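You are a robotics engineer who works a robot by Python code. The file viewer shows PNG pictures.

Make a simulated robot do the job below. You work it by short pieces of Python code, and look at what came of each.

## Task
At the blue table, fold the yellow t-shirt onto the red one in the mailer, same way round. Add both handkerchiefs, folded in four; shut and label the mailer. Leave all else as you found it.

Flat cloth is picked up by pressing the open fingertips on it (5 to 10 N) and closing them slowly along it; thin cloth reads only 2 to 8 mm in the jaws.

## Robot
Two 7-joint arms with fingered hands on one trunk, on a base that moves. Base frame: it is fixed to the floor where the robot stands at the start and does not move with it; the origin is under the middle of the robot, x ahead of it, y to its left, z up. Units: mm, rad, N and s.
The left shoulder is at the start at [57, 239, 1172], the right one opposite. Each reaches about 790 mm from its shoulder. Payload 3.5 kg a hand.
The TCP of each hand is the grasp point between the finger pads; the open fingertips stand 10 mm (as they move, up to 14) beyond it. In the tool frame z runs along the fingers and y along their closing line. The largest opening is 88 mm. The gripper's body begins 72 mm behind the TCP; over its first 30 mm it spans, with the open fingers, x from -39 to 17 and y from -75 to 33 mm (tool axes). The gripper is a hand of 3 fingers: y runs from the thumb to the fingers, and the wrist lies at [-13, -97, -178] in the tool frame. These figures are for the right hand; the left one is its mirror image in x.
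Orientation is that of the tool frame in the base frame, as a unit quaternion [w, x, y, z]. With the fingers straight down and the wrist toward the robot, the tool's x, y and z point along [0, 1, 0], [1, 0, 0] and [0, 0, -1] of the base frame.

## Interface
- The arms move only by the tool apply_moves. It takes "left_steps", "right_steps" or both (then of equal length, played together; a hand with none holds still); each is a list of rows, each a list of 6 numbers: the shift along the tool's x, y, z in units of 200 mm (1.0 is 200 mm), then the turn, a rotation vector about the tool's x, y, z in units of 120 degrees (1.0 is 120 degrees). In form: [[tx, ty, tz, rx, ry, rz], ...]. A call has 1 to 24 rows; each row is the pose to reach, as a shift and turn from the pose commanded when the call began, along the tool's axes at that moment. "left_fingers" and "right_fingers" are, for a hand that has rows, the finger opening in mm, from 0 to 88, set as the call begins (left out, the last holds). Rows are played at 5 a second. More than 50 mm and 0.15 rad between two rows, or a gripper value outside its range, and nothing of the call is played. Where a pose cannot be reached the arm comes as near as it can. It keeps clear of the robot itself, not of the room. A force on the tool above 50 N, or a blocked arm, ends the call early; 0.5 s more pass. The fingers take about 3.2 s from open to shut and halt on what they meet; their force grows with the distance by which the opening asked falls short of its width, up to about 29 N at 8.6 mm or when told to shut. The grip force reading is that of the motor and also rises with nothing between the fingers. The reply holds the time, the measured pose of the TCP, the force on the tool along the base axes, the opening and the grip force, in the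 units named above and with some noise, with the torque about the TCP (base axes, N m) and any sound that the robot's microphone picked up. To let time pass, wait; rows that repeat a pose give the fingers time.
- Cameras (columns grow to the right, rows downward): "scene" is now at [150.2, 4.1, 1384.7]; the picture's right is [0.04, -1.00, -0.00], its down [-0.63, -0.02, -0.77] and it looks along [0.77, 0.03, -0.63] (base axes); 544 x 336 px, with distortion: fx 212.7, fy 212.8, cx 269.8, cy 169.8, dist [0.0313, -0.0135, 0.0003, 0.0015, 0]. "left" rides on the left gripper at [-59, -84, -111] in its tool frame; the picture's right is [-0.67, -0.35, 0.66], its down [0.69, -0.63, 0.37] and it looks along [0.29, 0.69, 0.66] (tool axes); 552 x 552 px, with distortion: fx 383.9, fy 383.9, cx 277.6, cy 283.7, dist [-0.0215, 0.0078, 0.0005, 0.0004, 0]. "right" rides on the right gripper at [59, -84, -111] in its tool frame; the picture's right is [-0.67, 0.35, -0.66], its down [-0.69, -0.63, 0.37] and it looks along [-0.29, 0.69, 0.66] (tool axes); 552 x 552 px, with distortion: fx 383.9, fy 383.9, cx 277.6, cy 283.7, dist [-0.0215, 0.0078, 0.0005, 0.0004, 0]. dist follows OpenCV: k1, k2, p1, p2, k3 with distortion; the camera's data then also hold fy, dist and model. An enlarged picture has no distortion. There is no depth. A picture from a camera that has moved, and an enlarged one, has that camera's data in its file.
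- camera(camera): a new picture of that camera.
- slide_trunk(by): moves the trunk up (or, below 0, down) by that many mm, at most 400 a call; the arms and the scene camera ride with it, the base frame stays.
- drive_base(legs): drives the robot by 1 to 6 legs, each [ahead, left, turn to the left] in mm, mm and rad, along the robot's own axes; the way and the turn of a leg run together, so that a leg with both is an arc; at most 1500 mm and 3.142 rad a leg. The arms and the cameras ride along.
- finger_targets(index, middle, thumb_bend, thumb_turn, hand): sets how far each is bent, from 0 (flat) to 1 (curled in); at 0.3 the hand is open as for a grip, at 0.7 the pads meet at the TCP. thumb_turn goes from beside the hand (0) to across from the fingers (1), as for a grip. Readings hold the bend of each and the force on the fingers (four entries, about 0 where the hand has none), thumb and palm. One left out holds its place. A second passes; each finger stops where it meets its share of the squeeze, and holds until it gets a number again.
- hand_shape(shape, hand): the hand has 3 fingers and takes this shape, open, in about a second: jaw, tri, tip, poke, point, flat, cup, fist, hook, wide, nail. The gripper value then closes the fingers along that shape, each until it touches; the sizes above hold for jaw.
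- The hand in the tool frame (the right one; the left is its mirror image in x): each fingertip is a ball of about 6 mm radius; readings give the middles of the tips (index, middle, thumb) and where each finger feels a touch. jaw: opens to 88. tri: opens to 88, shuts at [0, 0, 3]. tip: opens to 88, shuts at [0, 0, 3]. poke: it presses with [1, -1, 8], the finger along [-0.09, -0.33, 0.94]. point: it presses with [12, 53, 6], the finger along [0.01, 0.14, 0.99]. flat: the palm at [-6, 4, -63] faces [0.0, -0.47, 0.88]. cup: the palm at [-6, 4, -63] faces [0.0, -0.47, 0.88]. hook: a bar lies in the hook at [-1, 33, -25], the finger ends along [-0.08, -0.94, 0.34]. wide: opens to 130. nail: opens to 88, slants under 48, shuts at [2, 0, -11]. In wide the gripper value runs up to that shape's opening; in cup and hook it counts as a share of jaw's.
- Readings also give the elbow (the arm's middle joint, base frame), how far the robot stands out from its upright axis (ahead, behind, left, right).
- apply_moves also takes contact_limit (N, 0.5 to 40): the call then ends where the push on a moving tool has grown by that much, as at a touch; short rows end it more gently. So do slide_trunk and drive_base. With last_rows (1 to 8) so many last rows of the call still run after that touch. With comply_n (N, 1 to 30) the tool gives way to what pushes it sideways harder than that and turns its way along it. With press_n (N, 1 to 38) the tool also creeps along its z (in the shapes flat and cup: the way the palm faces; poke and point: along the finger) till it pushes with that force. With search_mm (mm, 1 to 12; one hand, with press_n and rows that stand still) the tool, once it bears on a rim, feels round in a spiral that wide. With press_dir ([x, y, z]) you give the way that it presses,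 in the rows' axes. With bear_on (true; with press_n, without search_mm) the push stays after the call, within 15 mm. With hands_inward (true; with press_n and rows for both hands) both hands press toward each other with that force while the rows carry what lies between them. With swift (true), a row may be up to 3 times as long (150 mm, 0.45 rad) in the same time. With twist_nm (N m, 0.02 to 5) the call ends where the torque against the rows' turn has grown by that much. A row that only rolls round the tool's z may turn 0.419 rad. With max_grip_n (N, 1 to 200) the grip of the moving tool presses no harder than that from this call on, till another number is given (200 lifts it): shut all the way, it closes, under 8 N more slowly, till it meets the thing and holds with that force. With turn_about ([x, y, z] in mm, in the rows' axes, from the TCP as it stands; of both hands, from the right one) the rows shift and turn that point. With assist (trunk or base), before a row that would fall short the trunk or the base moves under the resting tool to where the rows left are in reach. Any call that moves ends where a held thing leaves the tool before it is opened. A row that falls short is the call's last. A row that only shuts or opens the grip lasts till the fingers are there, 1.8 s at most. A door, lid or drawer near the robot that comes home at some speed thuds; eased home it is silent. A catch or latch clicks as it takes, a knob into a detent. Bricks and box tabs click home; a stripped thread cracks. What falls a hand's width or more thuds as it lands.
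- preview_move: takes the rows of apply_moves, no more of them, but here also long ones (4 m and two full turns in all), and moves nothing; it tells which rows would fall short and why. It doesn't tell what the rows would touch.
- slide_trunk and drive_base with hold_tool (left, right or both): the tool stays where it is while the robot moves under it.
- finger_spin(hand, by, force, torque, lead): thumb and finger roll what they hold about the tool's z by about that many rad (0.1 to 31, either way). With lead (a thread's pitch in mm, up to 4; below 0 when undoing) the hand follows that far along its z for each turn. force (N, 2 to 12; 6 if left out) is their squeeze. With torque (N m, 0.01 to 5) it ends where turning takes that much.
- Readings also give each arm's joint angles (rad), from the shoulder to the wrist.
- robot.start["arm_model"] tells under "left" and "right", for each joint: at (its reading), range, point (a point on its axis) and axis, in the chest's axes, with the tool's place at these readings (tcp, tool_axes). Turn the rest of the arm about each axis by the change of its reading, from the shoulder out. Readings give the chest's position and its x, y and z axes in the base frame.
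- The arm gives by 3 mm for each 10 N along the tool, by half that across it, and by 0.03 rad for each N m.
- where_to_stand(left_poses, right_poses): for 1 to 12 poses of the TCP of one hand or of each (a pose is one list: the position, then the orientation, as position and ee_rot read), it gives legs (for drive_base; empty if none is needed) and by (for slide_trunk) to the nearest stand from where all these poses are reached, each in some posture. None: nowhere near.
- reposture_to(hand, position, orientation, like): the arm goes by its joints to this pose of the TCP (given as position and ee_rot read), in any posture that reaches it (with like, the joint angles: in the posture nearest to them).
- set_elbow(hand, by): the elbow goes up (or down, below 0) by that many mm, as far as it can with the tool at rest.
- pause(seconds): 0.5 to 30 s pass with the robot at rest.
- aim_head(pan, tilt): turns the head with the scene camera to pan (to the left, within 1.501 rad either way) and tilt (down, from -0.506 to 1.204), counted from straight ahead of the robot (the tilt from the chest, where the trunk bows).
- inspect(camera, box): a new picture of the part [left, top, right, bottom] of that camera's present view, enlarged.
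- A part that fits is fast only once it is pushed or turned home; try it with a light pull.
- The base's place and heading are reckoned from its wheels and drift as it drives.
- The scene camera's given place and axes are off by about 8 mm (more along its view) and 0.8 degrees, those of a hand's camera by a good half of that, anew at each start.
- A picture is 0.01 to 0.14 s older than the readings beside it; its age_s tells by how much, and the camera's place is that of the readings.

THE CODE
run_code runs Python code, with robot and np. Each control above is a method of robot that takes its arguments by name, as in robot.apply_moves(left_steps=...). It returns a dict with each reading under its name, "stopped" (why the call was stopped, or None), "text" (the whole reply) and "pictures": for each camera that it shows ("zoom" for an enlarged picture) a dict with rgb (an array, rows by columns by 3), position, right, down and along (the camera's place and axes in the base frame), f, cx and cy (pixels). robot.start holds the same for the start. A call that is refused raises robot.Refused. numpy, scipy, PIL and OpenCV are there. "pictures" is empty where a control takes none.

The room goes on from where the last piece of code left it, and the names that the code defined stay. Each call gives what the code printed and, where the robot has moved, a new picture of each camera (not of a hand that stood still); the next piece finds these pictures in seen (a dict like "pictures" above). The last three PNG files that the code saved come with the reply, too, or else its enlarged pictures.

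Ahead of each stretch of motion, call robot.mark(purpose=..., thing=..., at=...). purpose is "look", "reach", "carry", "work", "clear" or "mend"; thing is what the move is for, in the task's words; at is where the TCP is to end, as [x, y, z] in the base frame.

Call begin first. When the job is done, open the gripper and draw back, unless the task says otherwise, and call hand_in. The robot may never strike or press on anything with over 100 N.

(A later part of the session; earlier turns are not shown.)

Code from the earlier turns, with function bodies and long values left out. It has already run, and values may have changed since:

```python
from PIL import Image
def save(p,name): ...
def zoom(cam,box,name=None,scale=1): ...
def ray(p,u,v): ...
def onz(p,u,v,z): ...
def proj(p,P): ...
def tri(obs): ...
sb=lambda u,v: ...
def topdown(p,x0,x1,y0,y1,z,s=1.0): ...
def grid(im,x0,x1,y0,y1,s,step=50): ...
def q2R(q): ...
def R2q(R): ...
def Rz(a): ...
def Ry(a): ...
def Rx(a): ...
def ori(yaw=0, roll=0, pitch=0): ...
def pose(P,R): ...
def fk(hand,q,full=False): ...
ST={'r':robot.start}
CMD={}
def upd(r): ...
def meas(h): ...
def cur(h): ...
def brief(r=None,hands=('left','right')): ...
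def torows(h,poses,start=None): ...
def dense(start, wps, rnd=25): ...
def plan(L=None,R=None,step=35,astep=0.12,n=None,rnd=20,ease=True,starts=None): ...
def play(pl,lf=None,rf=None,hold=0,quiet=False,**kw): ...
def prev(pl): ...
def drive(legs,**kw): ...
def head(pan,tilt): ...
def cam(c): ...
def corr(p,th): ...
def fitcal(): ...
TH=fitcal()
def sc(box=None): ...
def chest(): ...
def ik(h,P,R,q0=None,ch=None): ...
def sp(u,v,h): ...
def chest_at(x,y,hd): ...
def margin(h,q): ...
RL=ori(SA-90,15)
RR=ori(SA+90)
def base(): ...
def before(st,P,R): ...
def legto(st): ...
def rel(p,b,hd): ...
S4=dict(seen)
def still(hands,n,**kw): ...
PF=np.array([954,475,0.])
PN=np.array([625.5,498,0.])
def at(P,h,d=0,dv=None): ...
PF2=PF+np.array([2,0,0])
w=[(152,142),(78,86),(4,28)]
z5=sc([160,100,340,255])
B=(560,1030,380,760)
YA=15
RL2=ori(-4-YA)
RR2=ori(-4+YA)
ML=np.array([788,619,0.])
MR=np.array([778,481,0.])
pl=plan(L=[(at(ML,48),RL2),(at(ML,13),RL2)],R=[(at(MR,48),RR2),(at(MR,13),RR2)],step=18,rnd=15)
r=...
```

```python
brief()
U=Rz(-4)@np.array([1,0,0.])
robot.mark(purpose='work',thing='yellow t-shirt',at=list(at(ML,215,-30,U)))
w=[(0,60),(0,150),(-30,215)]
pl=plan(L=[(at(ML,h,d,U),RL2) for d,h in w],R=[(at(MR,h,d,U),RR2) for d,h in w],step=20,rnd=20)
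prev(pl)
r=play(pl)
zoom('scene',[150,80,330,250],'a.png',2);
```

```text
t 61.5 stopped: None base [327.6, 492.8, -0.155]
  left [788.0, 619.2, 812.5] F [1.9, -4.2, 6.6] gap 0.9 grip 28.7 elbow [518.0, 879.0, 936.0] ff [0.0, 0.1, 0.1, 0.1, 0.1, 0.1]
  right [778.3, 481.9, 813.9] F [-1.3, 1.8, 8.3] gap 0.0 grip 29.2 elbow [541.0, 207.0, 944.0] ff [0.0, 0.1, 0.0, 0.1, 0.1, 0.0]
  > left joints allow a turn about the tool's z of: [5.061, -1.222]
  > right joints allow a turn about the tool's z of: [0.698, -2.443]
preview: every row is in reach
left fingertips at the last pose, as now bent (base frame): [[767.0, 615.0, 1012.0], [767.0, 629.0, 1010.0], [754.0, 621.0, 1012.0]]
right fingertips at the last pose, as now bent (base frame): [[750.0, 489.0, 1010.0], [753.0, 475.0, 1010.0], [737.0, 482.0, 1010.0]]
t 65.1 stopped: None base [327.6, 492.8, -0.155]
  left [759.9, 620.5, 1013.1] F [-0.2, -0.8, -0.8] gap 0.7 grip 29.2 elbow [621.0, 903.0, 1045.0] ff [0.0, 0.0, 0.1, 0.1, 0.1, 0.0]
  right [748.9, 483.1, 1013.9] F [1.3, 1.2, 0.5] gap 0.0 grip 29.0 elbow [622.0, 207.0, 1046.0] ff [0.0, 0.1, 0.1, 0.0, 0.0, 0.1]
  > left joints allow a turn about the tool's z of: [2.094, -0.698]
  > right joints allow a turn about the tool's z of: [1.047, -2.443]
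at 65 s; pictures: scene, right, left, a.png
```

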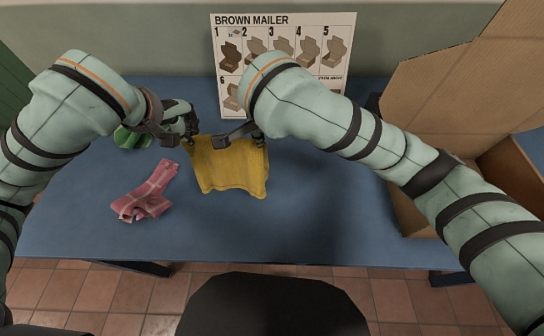

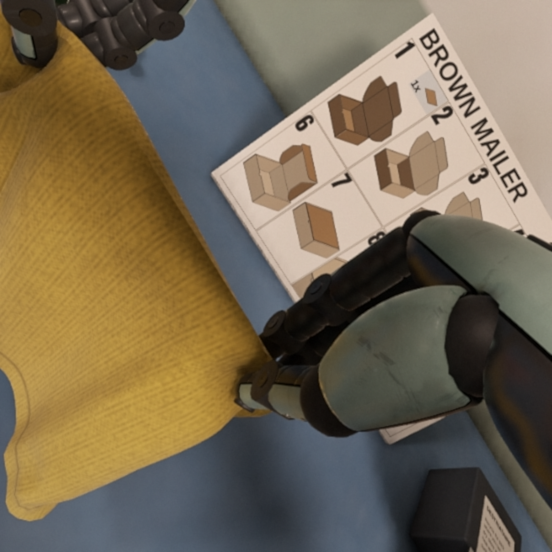

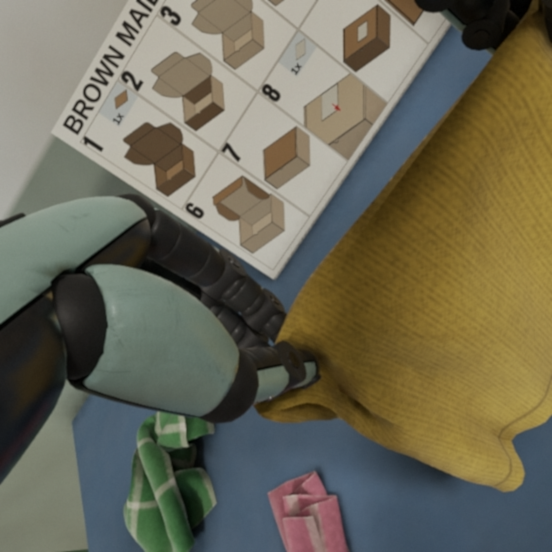

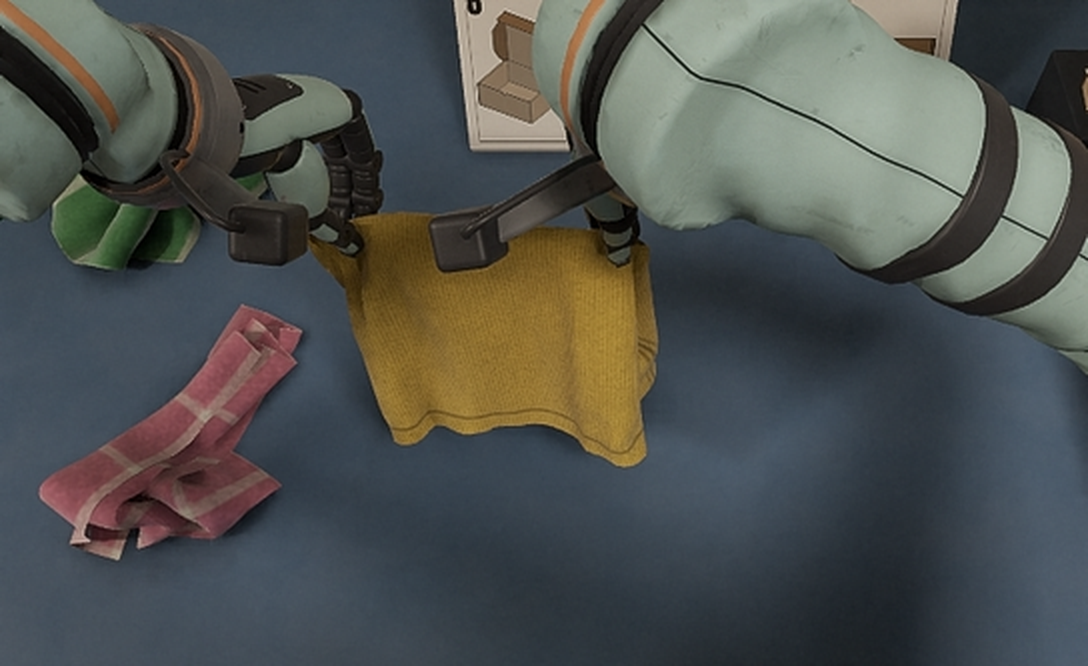

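```python
brief()
zc=sc([150,80,330,250]); Lc=cam('left'); Rc=cam('right')
print('hemR',tri([(zc,630/2,465/2),(Rc,30,519)]))
print('hemL',tri([(zc,403/2,443/2),(Lc,512,490)]))
s4=corr(S4['scene'],TH)
print('box FTL',onz(s4,435,222,917),'BTL',onz(s4,396,133,917),'BTR',onz(s4,511,134,917),'notch',onz(s4,505,225,917),'FBL',onz(s4,403,237,802))
print('red collar',onz(s4,416,164,822),onz(s4,449,163.5,822),'shR',onz(s4,469,171,822),'sideR',onz(s4,491,219,822))
```

```text
t 65.1 stopped: None base [327.6, 492.8, -0.155]
  left [759.9, 620.5, 1013.1] F [-0.2, -0.8, -0.8] gap 0.7 grip 29.2 elbow [621.0, 903.0, 1045.0] ff [0.0, 0.0, 0.1, 0.1, 0.1, 0.0]
  right [748.9, 483.1, 1013.9] F [1.3, 1.2, 0.5] gap 0.0 grip 29.0 elbow [622.0, 207.0, 1046.0] ff [0.0, 0.1, 0.1, 0.0, 0.0, 0.1]
  > left joints allow a turn about the tool's z of: [2.094, -0.698]
  > right joints allow a turn about the tool's z of: [1.047, -2.443]
hemR (array([678.8, 478.3, 872.1]), [2.1, 2.1])
hemL (array([703.9, 626.8, 868.9]), [2.4, 2.4])
box FTL [580.3 126.6 917. ] BTL [822.5 112.9 917. ] BTR [ 795.7 -180.1  917. ] notch [564.8  -9.8 917. ] FBL [580.2 132.4 802. ]
red collar [779.6  22.9 822. ] [774.3 -71.9 822. ] shR [ 745.3 -114.5  822. ] sideR [605.  -89.9 822. ]
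at 66 s; pictures: 100_zoom.png
```

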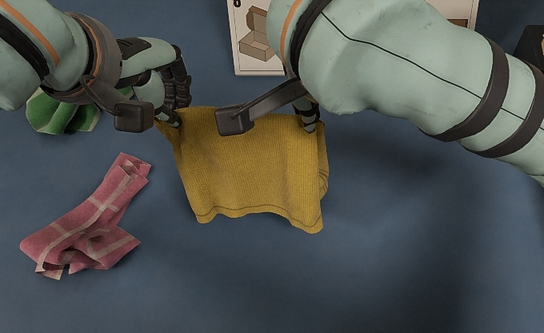

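```python
robot.mark(purpose='carry',thing='yellow t-shirt',at=[700,100,1143])
r=upd(robot.slide_trunk(by=130)); CMD.clear(); brief(r); print(r['chest position'],r['chest axes'],r['stands out'])
if not r['stopped'] and r['right_position'][2]>1120:
    drive(legto((278,5,-0.085)))
    head(0.0,0.95)
```

```text
t 67.8 stopped: None base [327.6, 492.8, -0.155]
  left [759.9, 620.5, 1143.0] F [-0.6, -1.8, -0.5] gap 0.7 grip 29.6 elbow [601.0, 940.0, 1295.0] ff [0.0, 0.0, 0.0, 0.0, 0.1, 0.0]
  right [748.8, 483.8, 1142.9] F [0.8, -0.1, 0.0] gap 0.0 grip 28.4 elbow [615.0, 168.0, 1296.0] ff [0.1, 0.1, 0.0, 0.1, 0.1, 0.0]
[305.6, 493.6, 1305.3] [[0.9875, -0.1565, -0.0185], [0.1565, 0.9877, -0.0011], [0.0184, -0.0018, 0.9998]] [460.0, 260.0, 550.0, 320.0]
t 71.0 stopped: None base [274.5, 1.1, -0.095]
  left [697.4, 159.9, 1142.7] F [-0.4, -1.6, -0.2] gap 0.7 grip 28.9 elbow [520.0, 467.0, 1296.0] ff [0.0, 0.0, 0.0, 0.0, 0.1, 0.0]
  right [694.5, 22.5, 1143.7] F [0.8, 1.9, 1.3] gap 0.0 grip 29.2 elbow [579.0, -303.0, 1297.0] ff [0.0, 0.0, 0.0, 0.0, 0.1, 0.1]
at 72 s; pictures: scene, right, left
```

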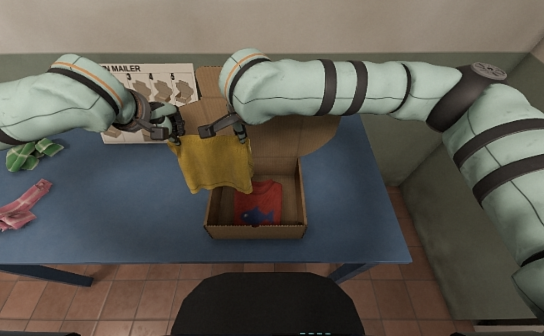

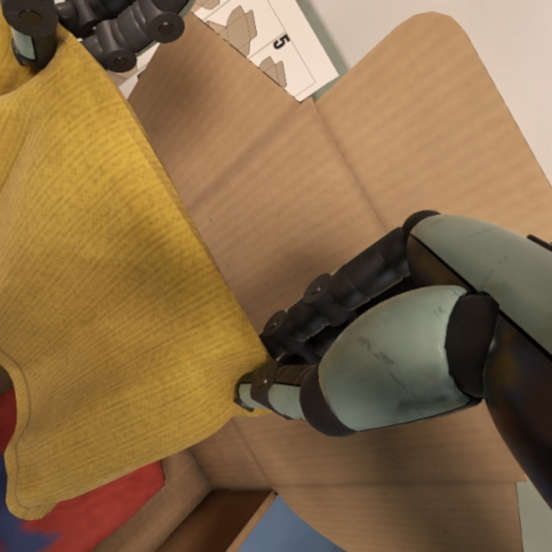

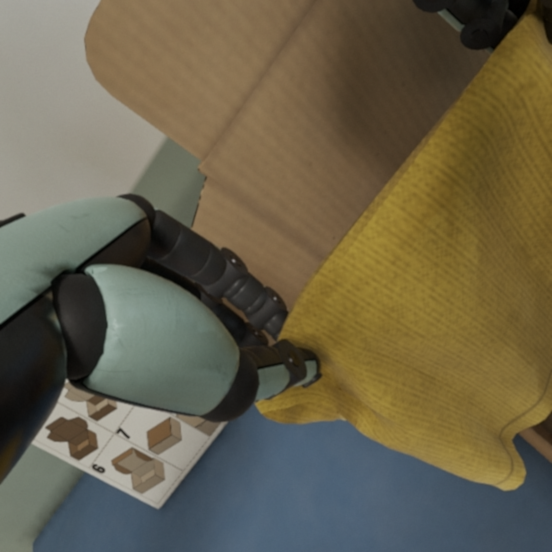

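```python
S6=dict(seen); z6=sc([190,140,330,250])
Image.fromarray(z6['rgb']).resize((1088,672*1088//1088),Image.LANCZOS).save('a.png') if False else None
im=Image.fromarray(z6['rgb']); im.resize((im.width*2,im.height*2),Image.LANCZOS).save('a.png')
B=(520,860,-220,180)
Image.fromarray(np.hstack([grid(topdown(z6,*B,z,1.8),*B,1.8,50) for z in (917,822)])).save('b.png')
print('lid crease L',tri([(S6['left'],201,165),(S6['right'],314,100)]))
print(ST['r']['chest position'])
```

```text
lid crease L (array([ 822. ,  109.5, 1160.1]), [0.2, 0.2])
[251.2, 3.1, 1305.2]
at 72 s; pictures: a.png, b.png
```

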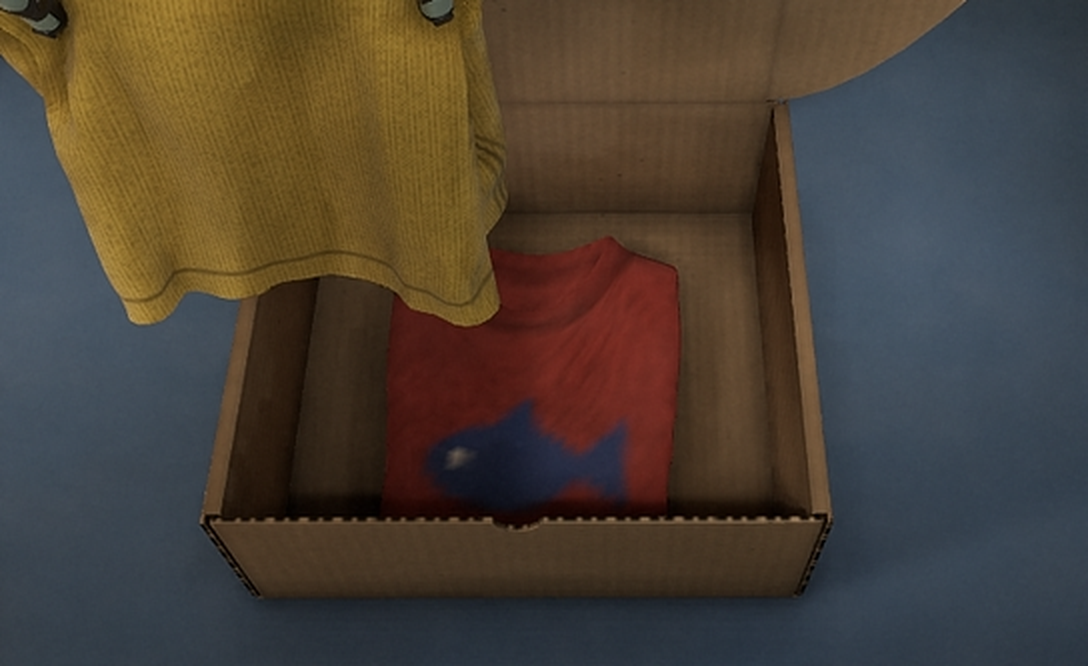

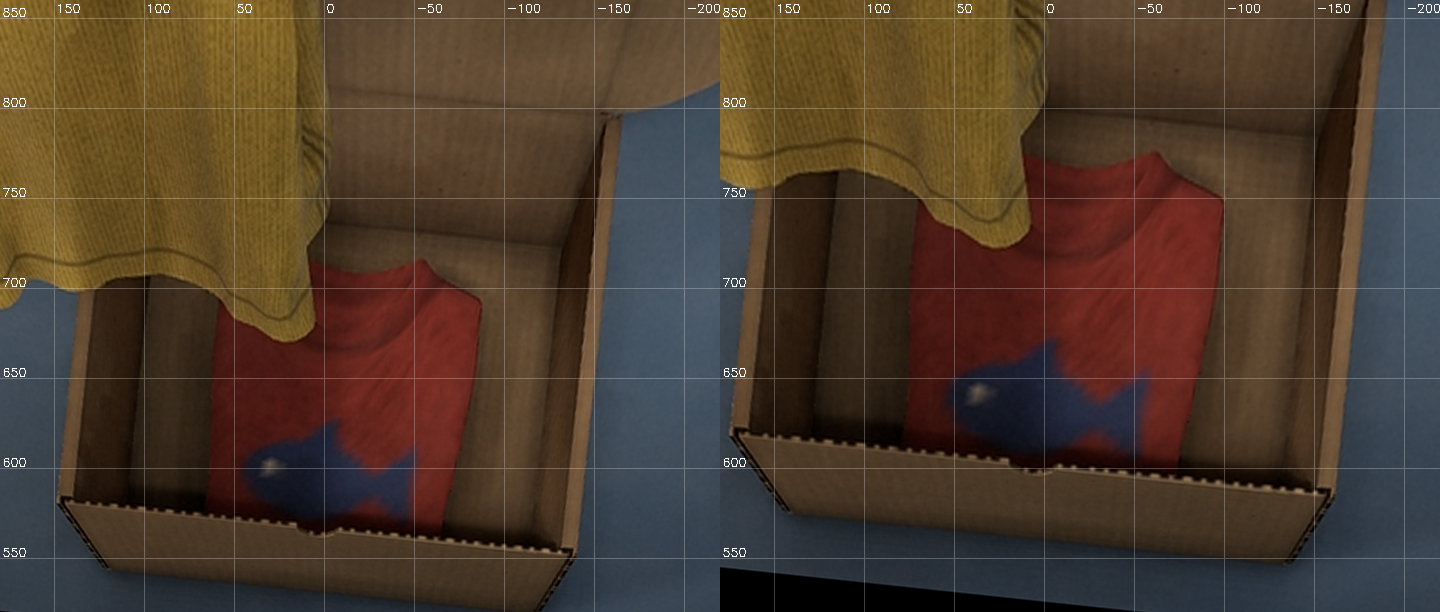

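```python
BO=np.array([688.5,-8,0]); BA=-5.7
def bp(u,v,z): return BO+Rz(BA)@np.array([u,v,0])+np.array([0,0,z])
def bR(yaw,tilt): return Rz(BA)@Ry(-tilt)@ori(yaw)
def two(w,half=69,ya=15,v0=0):
    return dict(L=[(bp(u,v0+half,z),bR(-ya,t)) for u,z,t in w],R=[(bp(u,v0-half,z),bR(ya,t)) for u,z,t in w])
robot.mark(purpose='carry',thing='yellow t-shirt',at=list(bp(92,69,1005)))
pl=plan(**two([(30,1138,18),(70,1075,28),(92,1005,32)]),step=20,astep=0.08,rnd=20)
pv=prev(pl)
if 'every row' in pv['text']:
    r=play(pl)
    zoom('scene',[190,120,330,250],'a.png',2)
```

```text
preview: every row is in reach
left fingertips at the last pose, as now bent (base frame): [[794.0, 45.0, 1007.0], [793.0, 60.0, 1005.0], [783.0, 50.0, 1000.0]]
right fingertips at the last pose, as now bent (base frame): [[777.0, -81.0, 1002.0], [779.0, -94.0, 1003.0], [766.0, -87.0, 996.0]]
t 76.0 stopped: None base [274.5, 1.0, -0.095]
  left [786.9, 51.8, 1005.1] F [-1.5, -0.4, -1.4] gap 0.0 grip 29.3 elbow [544.0, 379.0, 1160.0] ff [0.0, 0.0, 0.0, 0.1, 0.1, 0.0]
  right [773.2, -86.0, 1005.2] F [1.1, 1.3, 2.1] gap 0.0 grip 29.2 elbow [527.0, -371.0, 1195.0] ff [0.1, 0.0, 0.0, 0.1, 0.0, 0.1]
  > left joints allow a turn about the tool's z of: [4.189, -1.571]
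  > right joints allow a turn about the tool's z of: [1.571, -3.316]
at 76 s; pictures: scene, right, left, a.png
```

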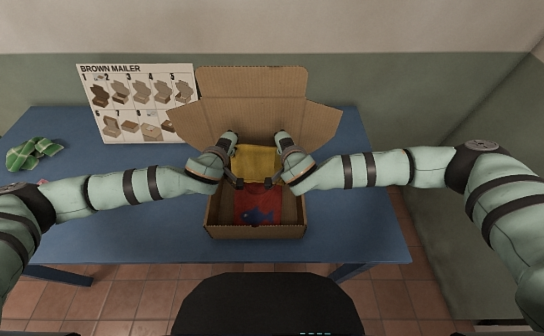

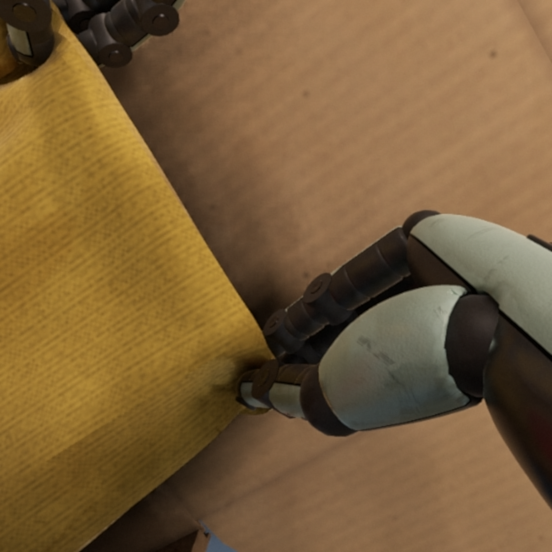

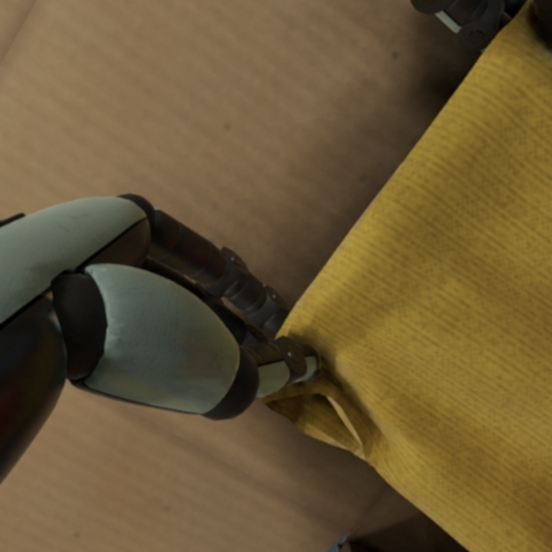

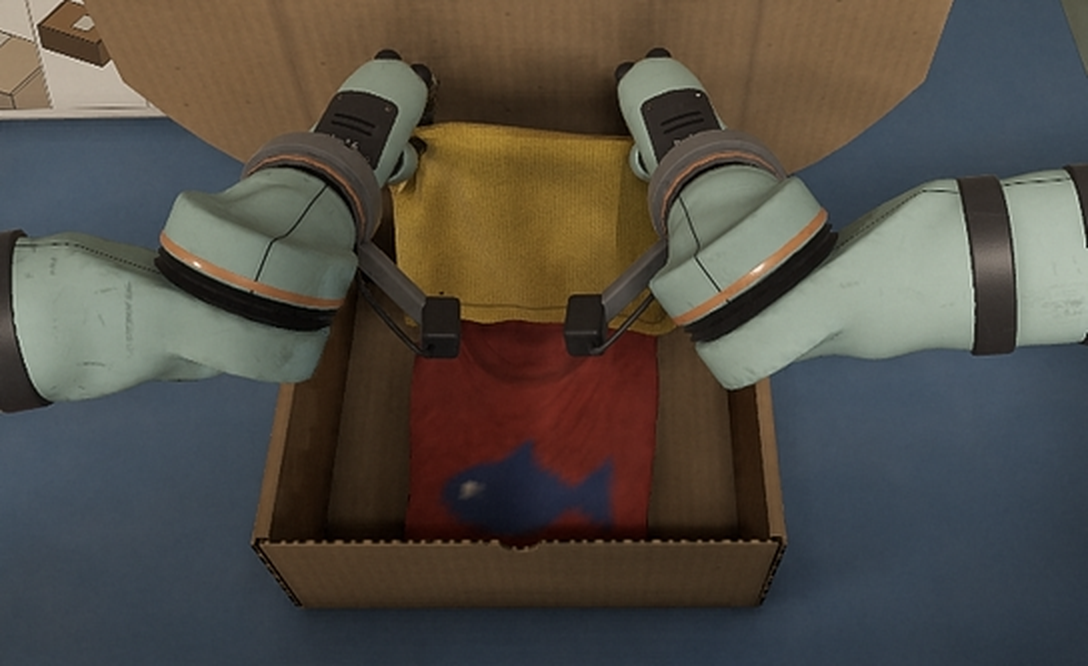

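```python
zc=sc([190,120,330,250])
def tob(P): return Rz(-BA)@(np.asarray(P)-BO)
for z in (860,850,840): print(tob(onz(zc,260,161,z)))
robot.mark(purpose='carry',thing='yellow t-shirt',at=list(bp(-78,69,868)))
pl=plan(**two([(98,982,36),(62,968,24),(5,932,6),(-45,895,-10)]),step=14,astep=0.06,rnd=12)
pv=prev(pl)
if 'every row' in pv['text']:
    r=play(pl)
    zoom('scene',[190,120,330,250],'a.png',2)
```

```text
[ 51.7   7.7 860. ]
[ 57.8   8.4 850. ]
[ 63.9   9.1 840. ]
preview: every row is in reach
left fingertips at the last pose, as now bent (base frame): [[658.0, 58.0, 890.0], [654.0, 74.0, 891.0], [645.0, 63.0, 894.0]]
right fingertips at the last pose, as now bent (base frame): [[639.0, -66.0, 890.0], [640.0, -81.0, 889.0], [626.0, -73.0, 893.0]]
t 80.2 stopped: None base [274.5, 1.0, -0.095]
  left [650.6, 65.4, 895.2] F [1.6, -1.3, -0.2] gap 0.0 grip 29.3 elbow [537.0, 382.0, 1152.0] ff [0.0, 0.1, 0.0, 0.0, 0.1, 0.0]
  right [636.6, -71.9, 895.0] F [1.0, 0.8, 1.9] gap 0.0 grip 29.0 elbow [517.0, -371.0, 1177.0] ff [0.1, 0.0, 0.0, 0.0, 0.0, 0.0]
  > left joints allow a turn about the tool's z of: [0.873, -1.222]
  > right joints allow a turn about the tool's z of: [0.873, -0.873]
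at 80 s; pictures: scene, right, left, a.png
```

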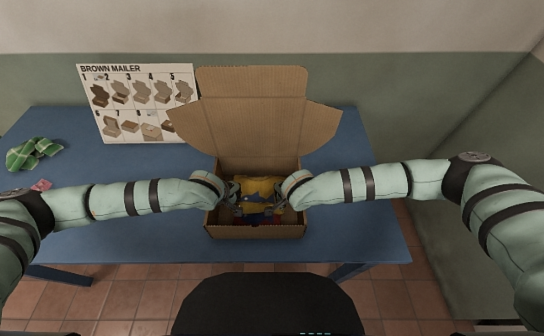

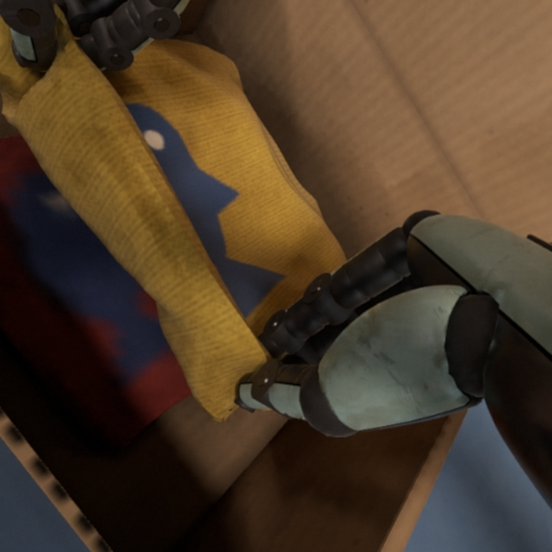

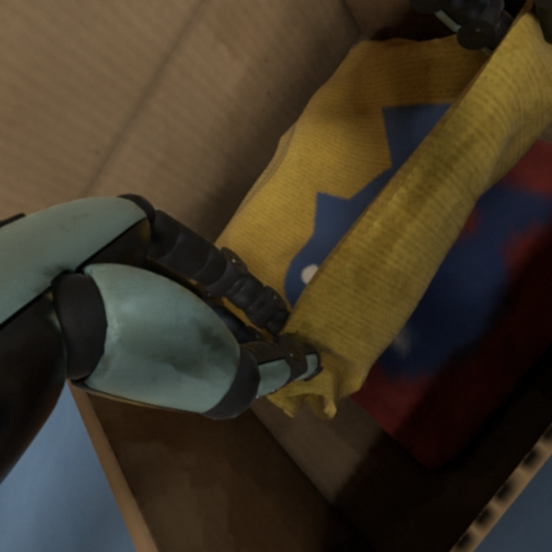

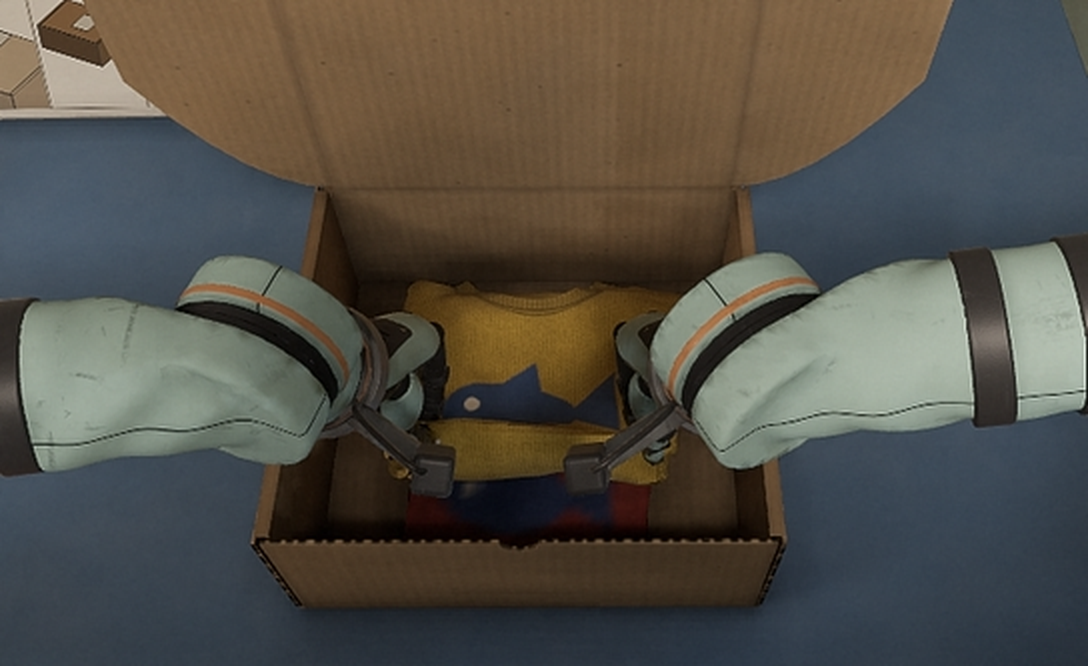

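```python
Rc=seen['right']; P,R=meas('right')
for uv in ((238,395),(247,410),(300,420),(345,436),(420,422),(488,405),(500,450),(545,540),(272,318),(320,280),(410,215),(500,226)):
    o,d=ray(Rc,*uv); o=R.T@(o-P); d=R.T@d; X=o+d*(0-o[0])/d[0]; print(uv,X)
zc=sc([190,120,330,250])
print('neck',[tob(onz(zc,265,155,z)) for z in (840,850,860)])
print('eye',tob(tri([(seen['right'],153,139),(seen['left'],310,274),(zc,236,202)])[0]))
print('red front corners',tob(onz(seen['right'],122,447,820)),tob(onz(seen['left'],432,468,820)))
```

```text
(238, 395) [  0.  -16.1   7.8]
(247, 410) [  0.  -24.6  -3.3]
(300, 420) [  0.  -32.8 -32.6]
(345, 436) [  0.  -39.7 -50.5]
(420, 422) [  0.  -38.8 -69.5]
(488, 405) [  0.  -37.4 -82.8]
(500, 450) [  0.  -46.2 -84.4]
(545, 540) [  0.  -59.  -89.3]
(272, 318) [ 0.  27.2 12.2]
(320, 280) [  0.   39.9 -13.1]
(410, 215) [  0.   55.4 -55.8]
(500, 226) [  0.   18.8 -88. ]
neck [array([ 73.5,   2.3, 840. ]), array([ 67.3,   1.7, 850. ]), array([ 61. ,   1.1, 860. ])]
eye [-14.5  37.  870.7]
red front corners [-92.8 -72.6 820. ] [-96.6  81.4 820. ]
at 80 s; pictures: 117_zoom.png
```

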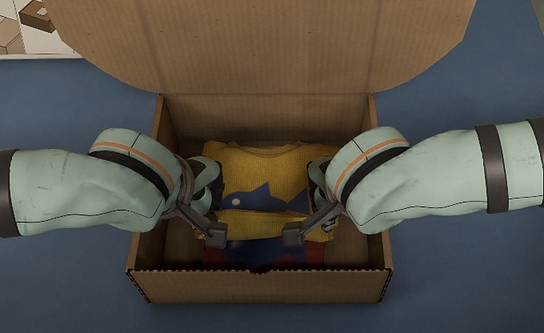

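```python
robot.mark(purpose='carry',thing='yellow t-shirt',at=list(bp(-89,69,868)))
pl=plan(**two([(-75,884,-16),(-89,868,-19)]),step=10,astep=0.05,rnd=8)
pv=prev(pl)
if 'every row' in pv['text']:
    r=play(pl)
    zoom('scene',[205,145,310,245],'a.png',2)
```

```text
preview: every row is in reach
left fingertips at the last pose, as now bent (base frame): [[613.0, 63.0, 862.0], [610.0, 79.0, 865.0], [601.0, 68.0, 867.0]]
right fingertips at the last pose, as now bent (base frame): [[594.0, -62.0, 863.0], [594.0, -76.0, 862.0], [582.0, -69.0, 867.0]]
t 82.3 stopped: None base [274.5, 1.0, -0.095]
  left [607.0, 70.0, 867.7] F [2.0, -1.3, 0.8] gap 0.0 grip 29.0 elbow [528.0, 383.0, 1141.0] ff [0.1, 0.1, 0.1, 0.0, 0.1, 0.1]
  right [592.9, -68.0, 868.1] F [2.7, 1.2, 3.0] gap 0.0 grip 28.8 elbow [509.0, -369.0, 1162.0] ff [0.0, 0.0, 0.0, 0.1, 0.1, 0.1]
  > left joints allow a turn about the tool's z of: [5.061, -1.047]
  > right joints allow a turn about the tool's z of: [0.873, -0.698]
at 82 s; pictures: scene, right, left, a.png
```

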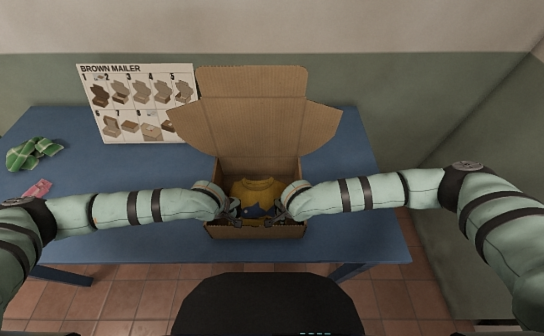

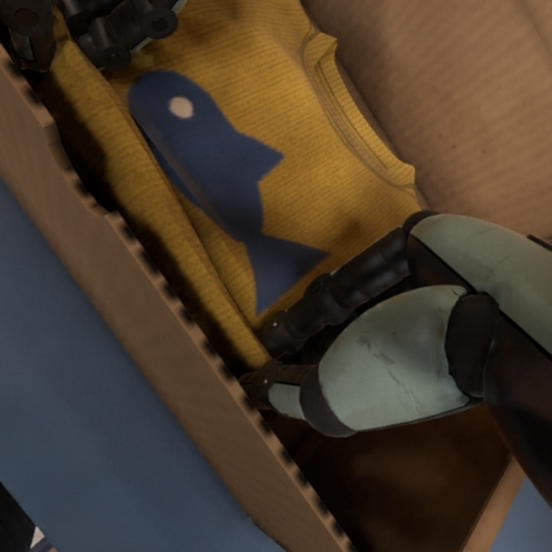

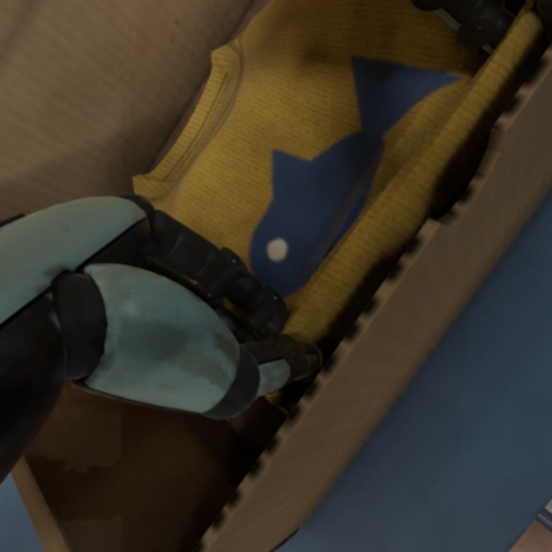

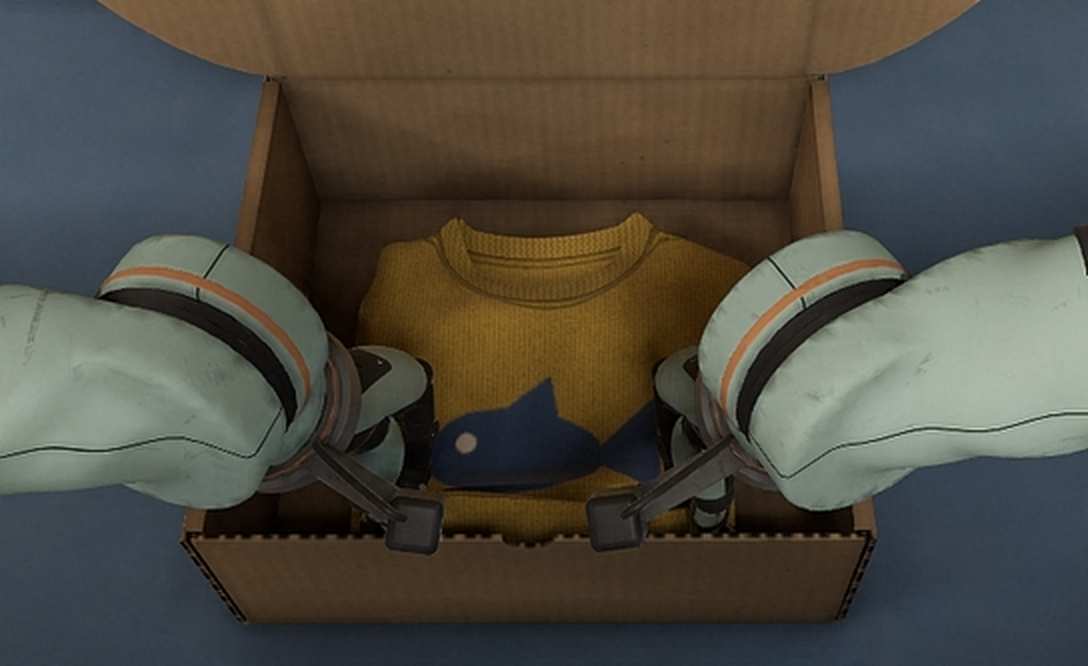

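```python
robot.mark(purpose='clear',thing='yellow t-shirt',at=list(bp(-60,200,1010)))
pl=plan(**two([(-87,869,-19)]),n=2,ease=False); r=play(pl,lf=20,rf=20,quiet=True)
pl=plan(L=[(bp(-84,69,905),bR(-15,-19)),(bp(-72,80,960),bR(-15,-12)),(bp(-70,210,1010),bR(-15,0))],R=[(bp(-84,-69,905),bR(15,-19)),(bp(-72,-80,960),bR(15,-12)),(bp(-70,-170,1010),bR(15,0))],step=25,rnd=15)
r=play(pl)
z7=sc([200,145,315,245]); im=Image.fromarray(z7['rgb']); im.resize((im.width*2,im.height*2),Image.LANCZOS).save('a.png')
```

```text
t 86.3 stopped: None base [274.5, 1.0, -0.095]
  left [640.0, 208.3, 1010.2] F [-0.4, -1.4, -0.4] gap 21.3 grip 0.1 elbow [453.0, 507.0, 1281.0] ff [0.0, 0.0, 0.0, 0.0, 0.0, 0.0]
  right [601.5, -170.6, 1009.9] F [1.0, 0.9, 1.2] gap 20.9 grip 0.1 elbow [464.0, -475.0, 1257.0] ff [0.0, 0.0, 0.0, 0.0, 0.1, 0.0]
  > left joints allow a turn about the tool's z of: [0.524, -0.873]
  > right joints allow a turn about the tool's z of: [0.698, -0.873]
at 86 s; pictures: scene, right, left, a.png
```

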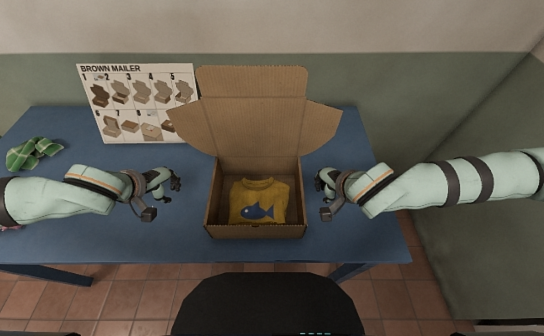

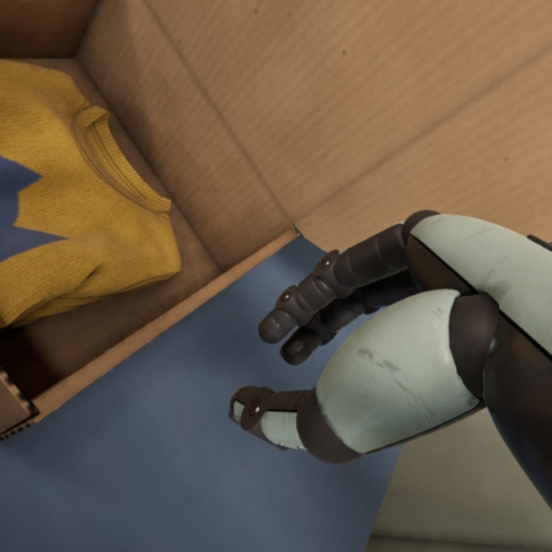

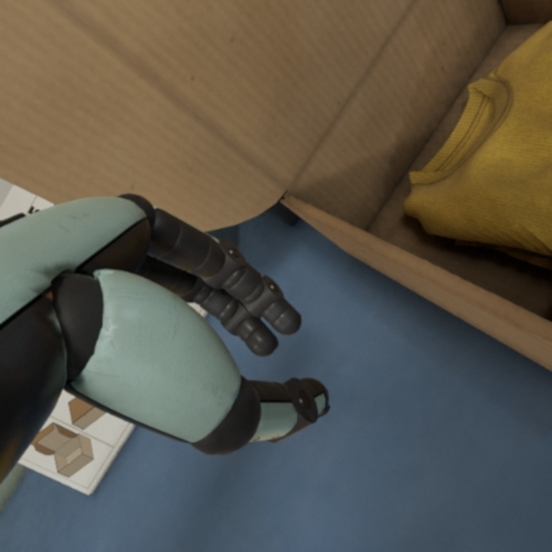

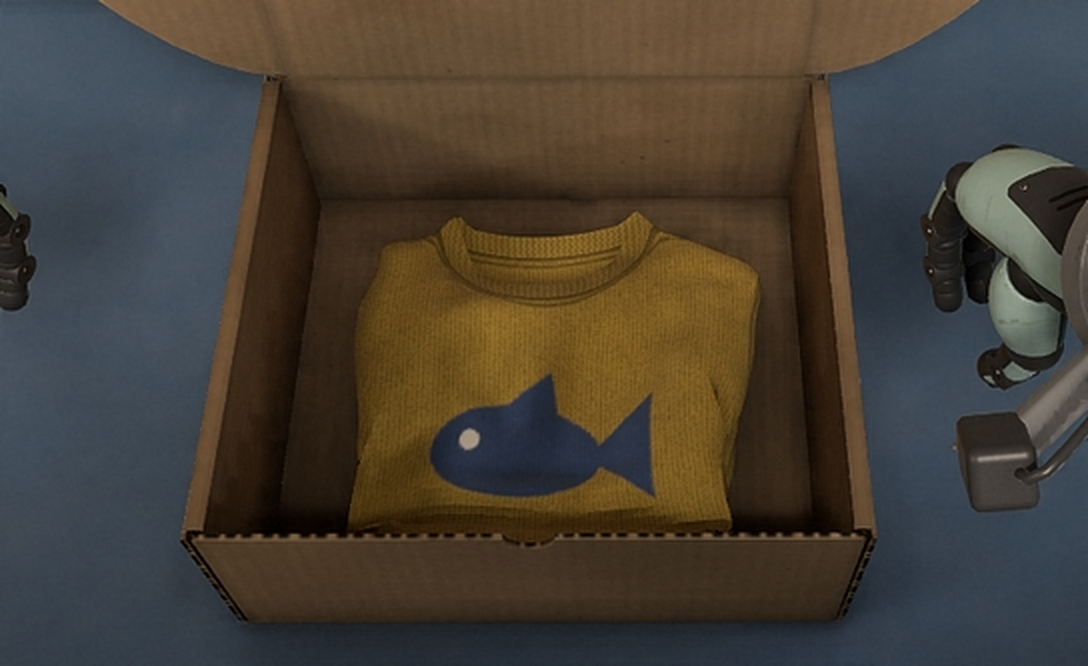

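```python
robot.mark(purpose='reach',thing='pink handkerchief',at=[700,900,1010])
drive(legto((345,720,-0.1)))
head(0.15,0.95)
z8=sc([150,90,330,250]); im=Image.fromarray(z8['rgb']); im.resize((im.width*2,im.height*2),Image.LANCZOS).save('a.png')
```

```text
t 90.4 stopped: None base [348.7, 702.7, -0.11]
  left [719.1, 907.5, 1010.9] F [0.2, 0.5, -2.6] gap 21.3 grip 0.1 elbow [536.0, 1210.0, 1281.0] ff [0.0, 0.0, 0.1, 0.0, 0.0, 0.0]
  right [676.2, 529.1, 1009.7] F [-0.6, 1.2, 2.8] gap 20.9 grip 0.1 elbow [536.0, 228.0, 1257.0] ff [0.1, 0.0, 0.0, 0.0, 0.1, 0.1]
at 91 s; pictures: scene, right, left, a.png
```

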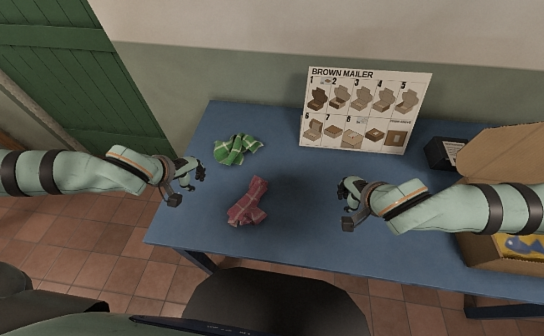

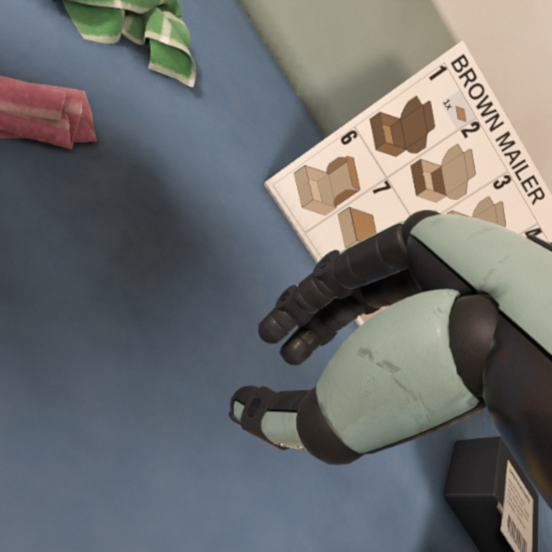

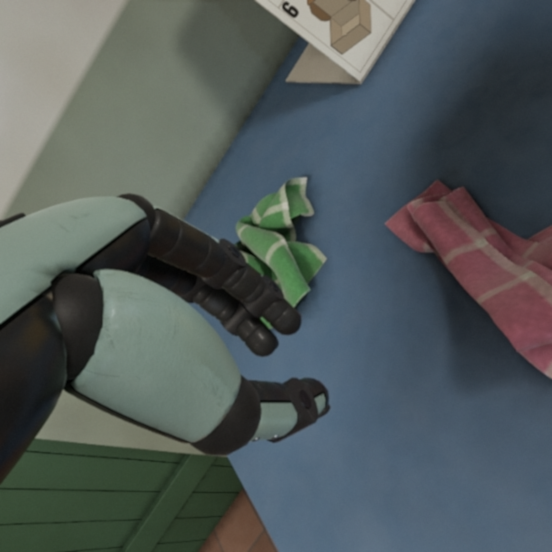

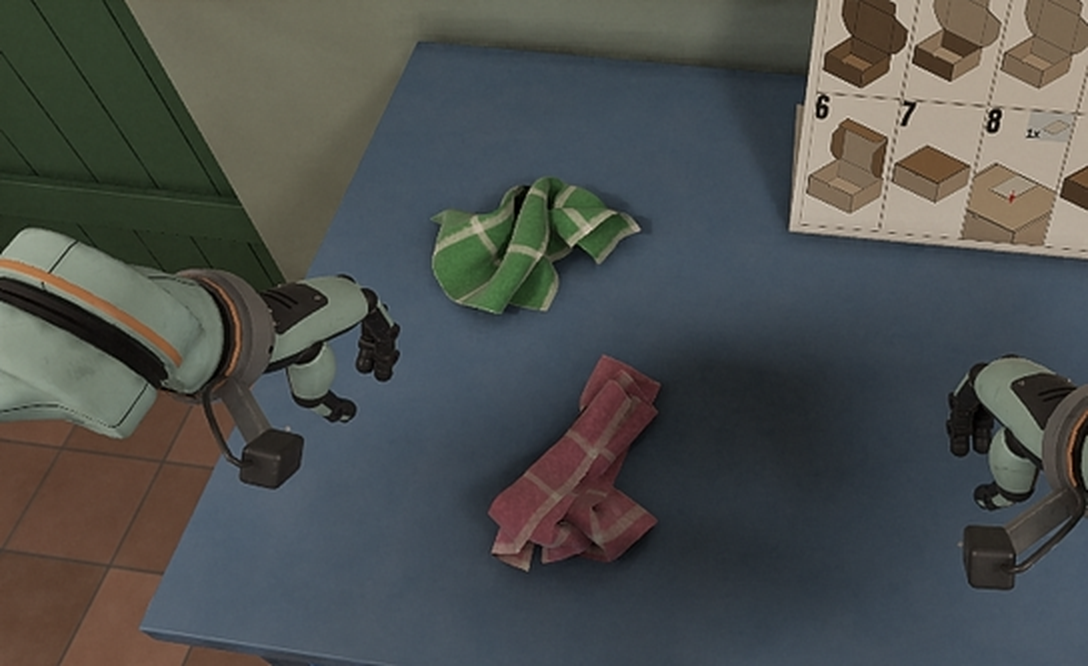

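```python
S8=dict(seen)
def big(p,name,s=2,gain=1.0):
    a=np.clip(np.asarray(p['rgb']).astype(float)*gain,0,255).astype(np.uint8)
    im=Image.fromarray(a); im.resize((int(im.width*s),int(im.height*s)),Image.LANCZOS).save(name)
zp=sc([200,172,292,230]); big(zp,'a.png',2.5,1.6)
zg=sc([195,120,287,176]); big(zg,'b.png',2.5,1.4)
zl=zoom('left',[370,170,552,390]); big(zl,'c.png',1.8,1.3)
```

```text
at 91 s; pictures: a.png, b.png, c.png
```

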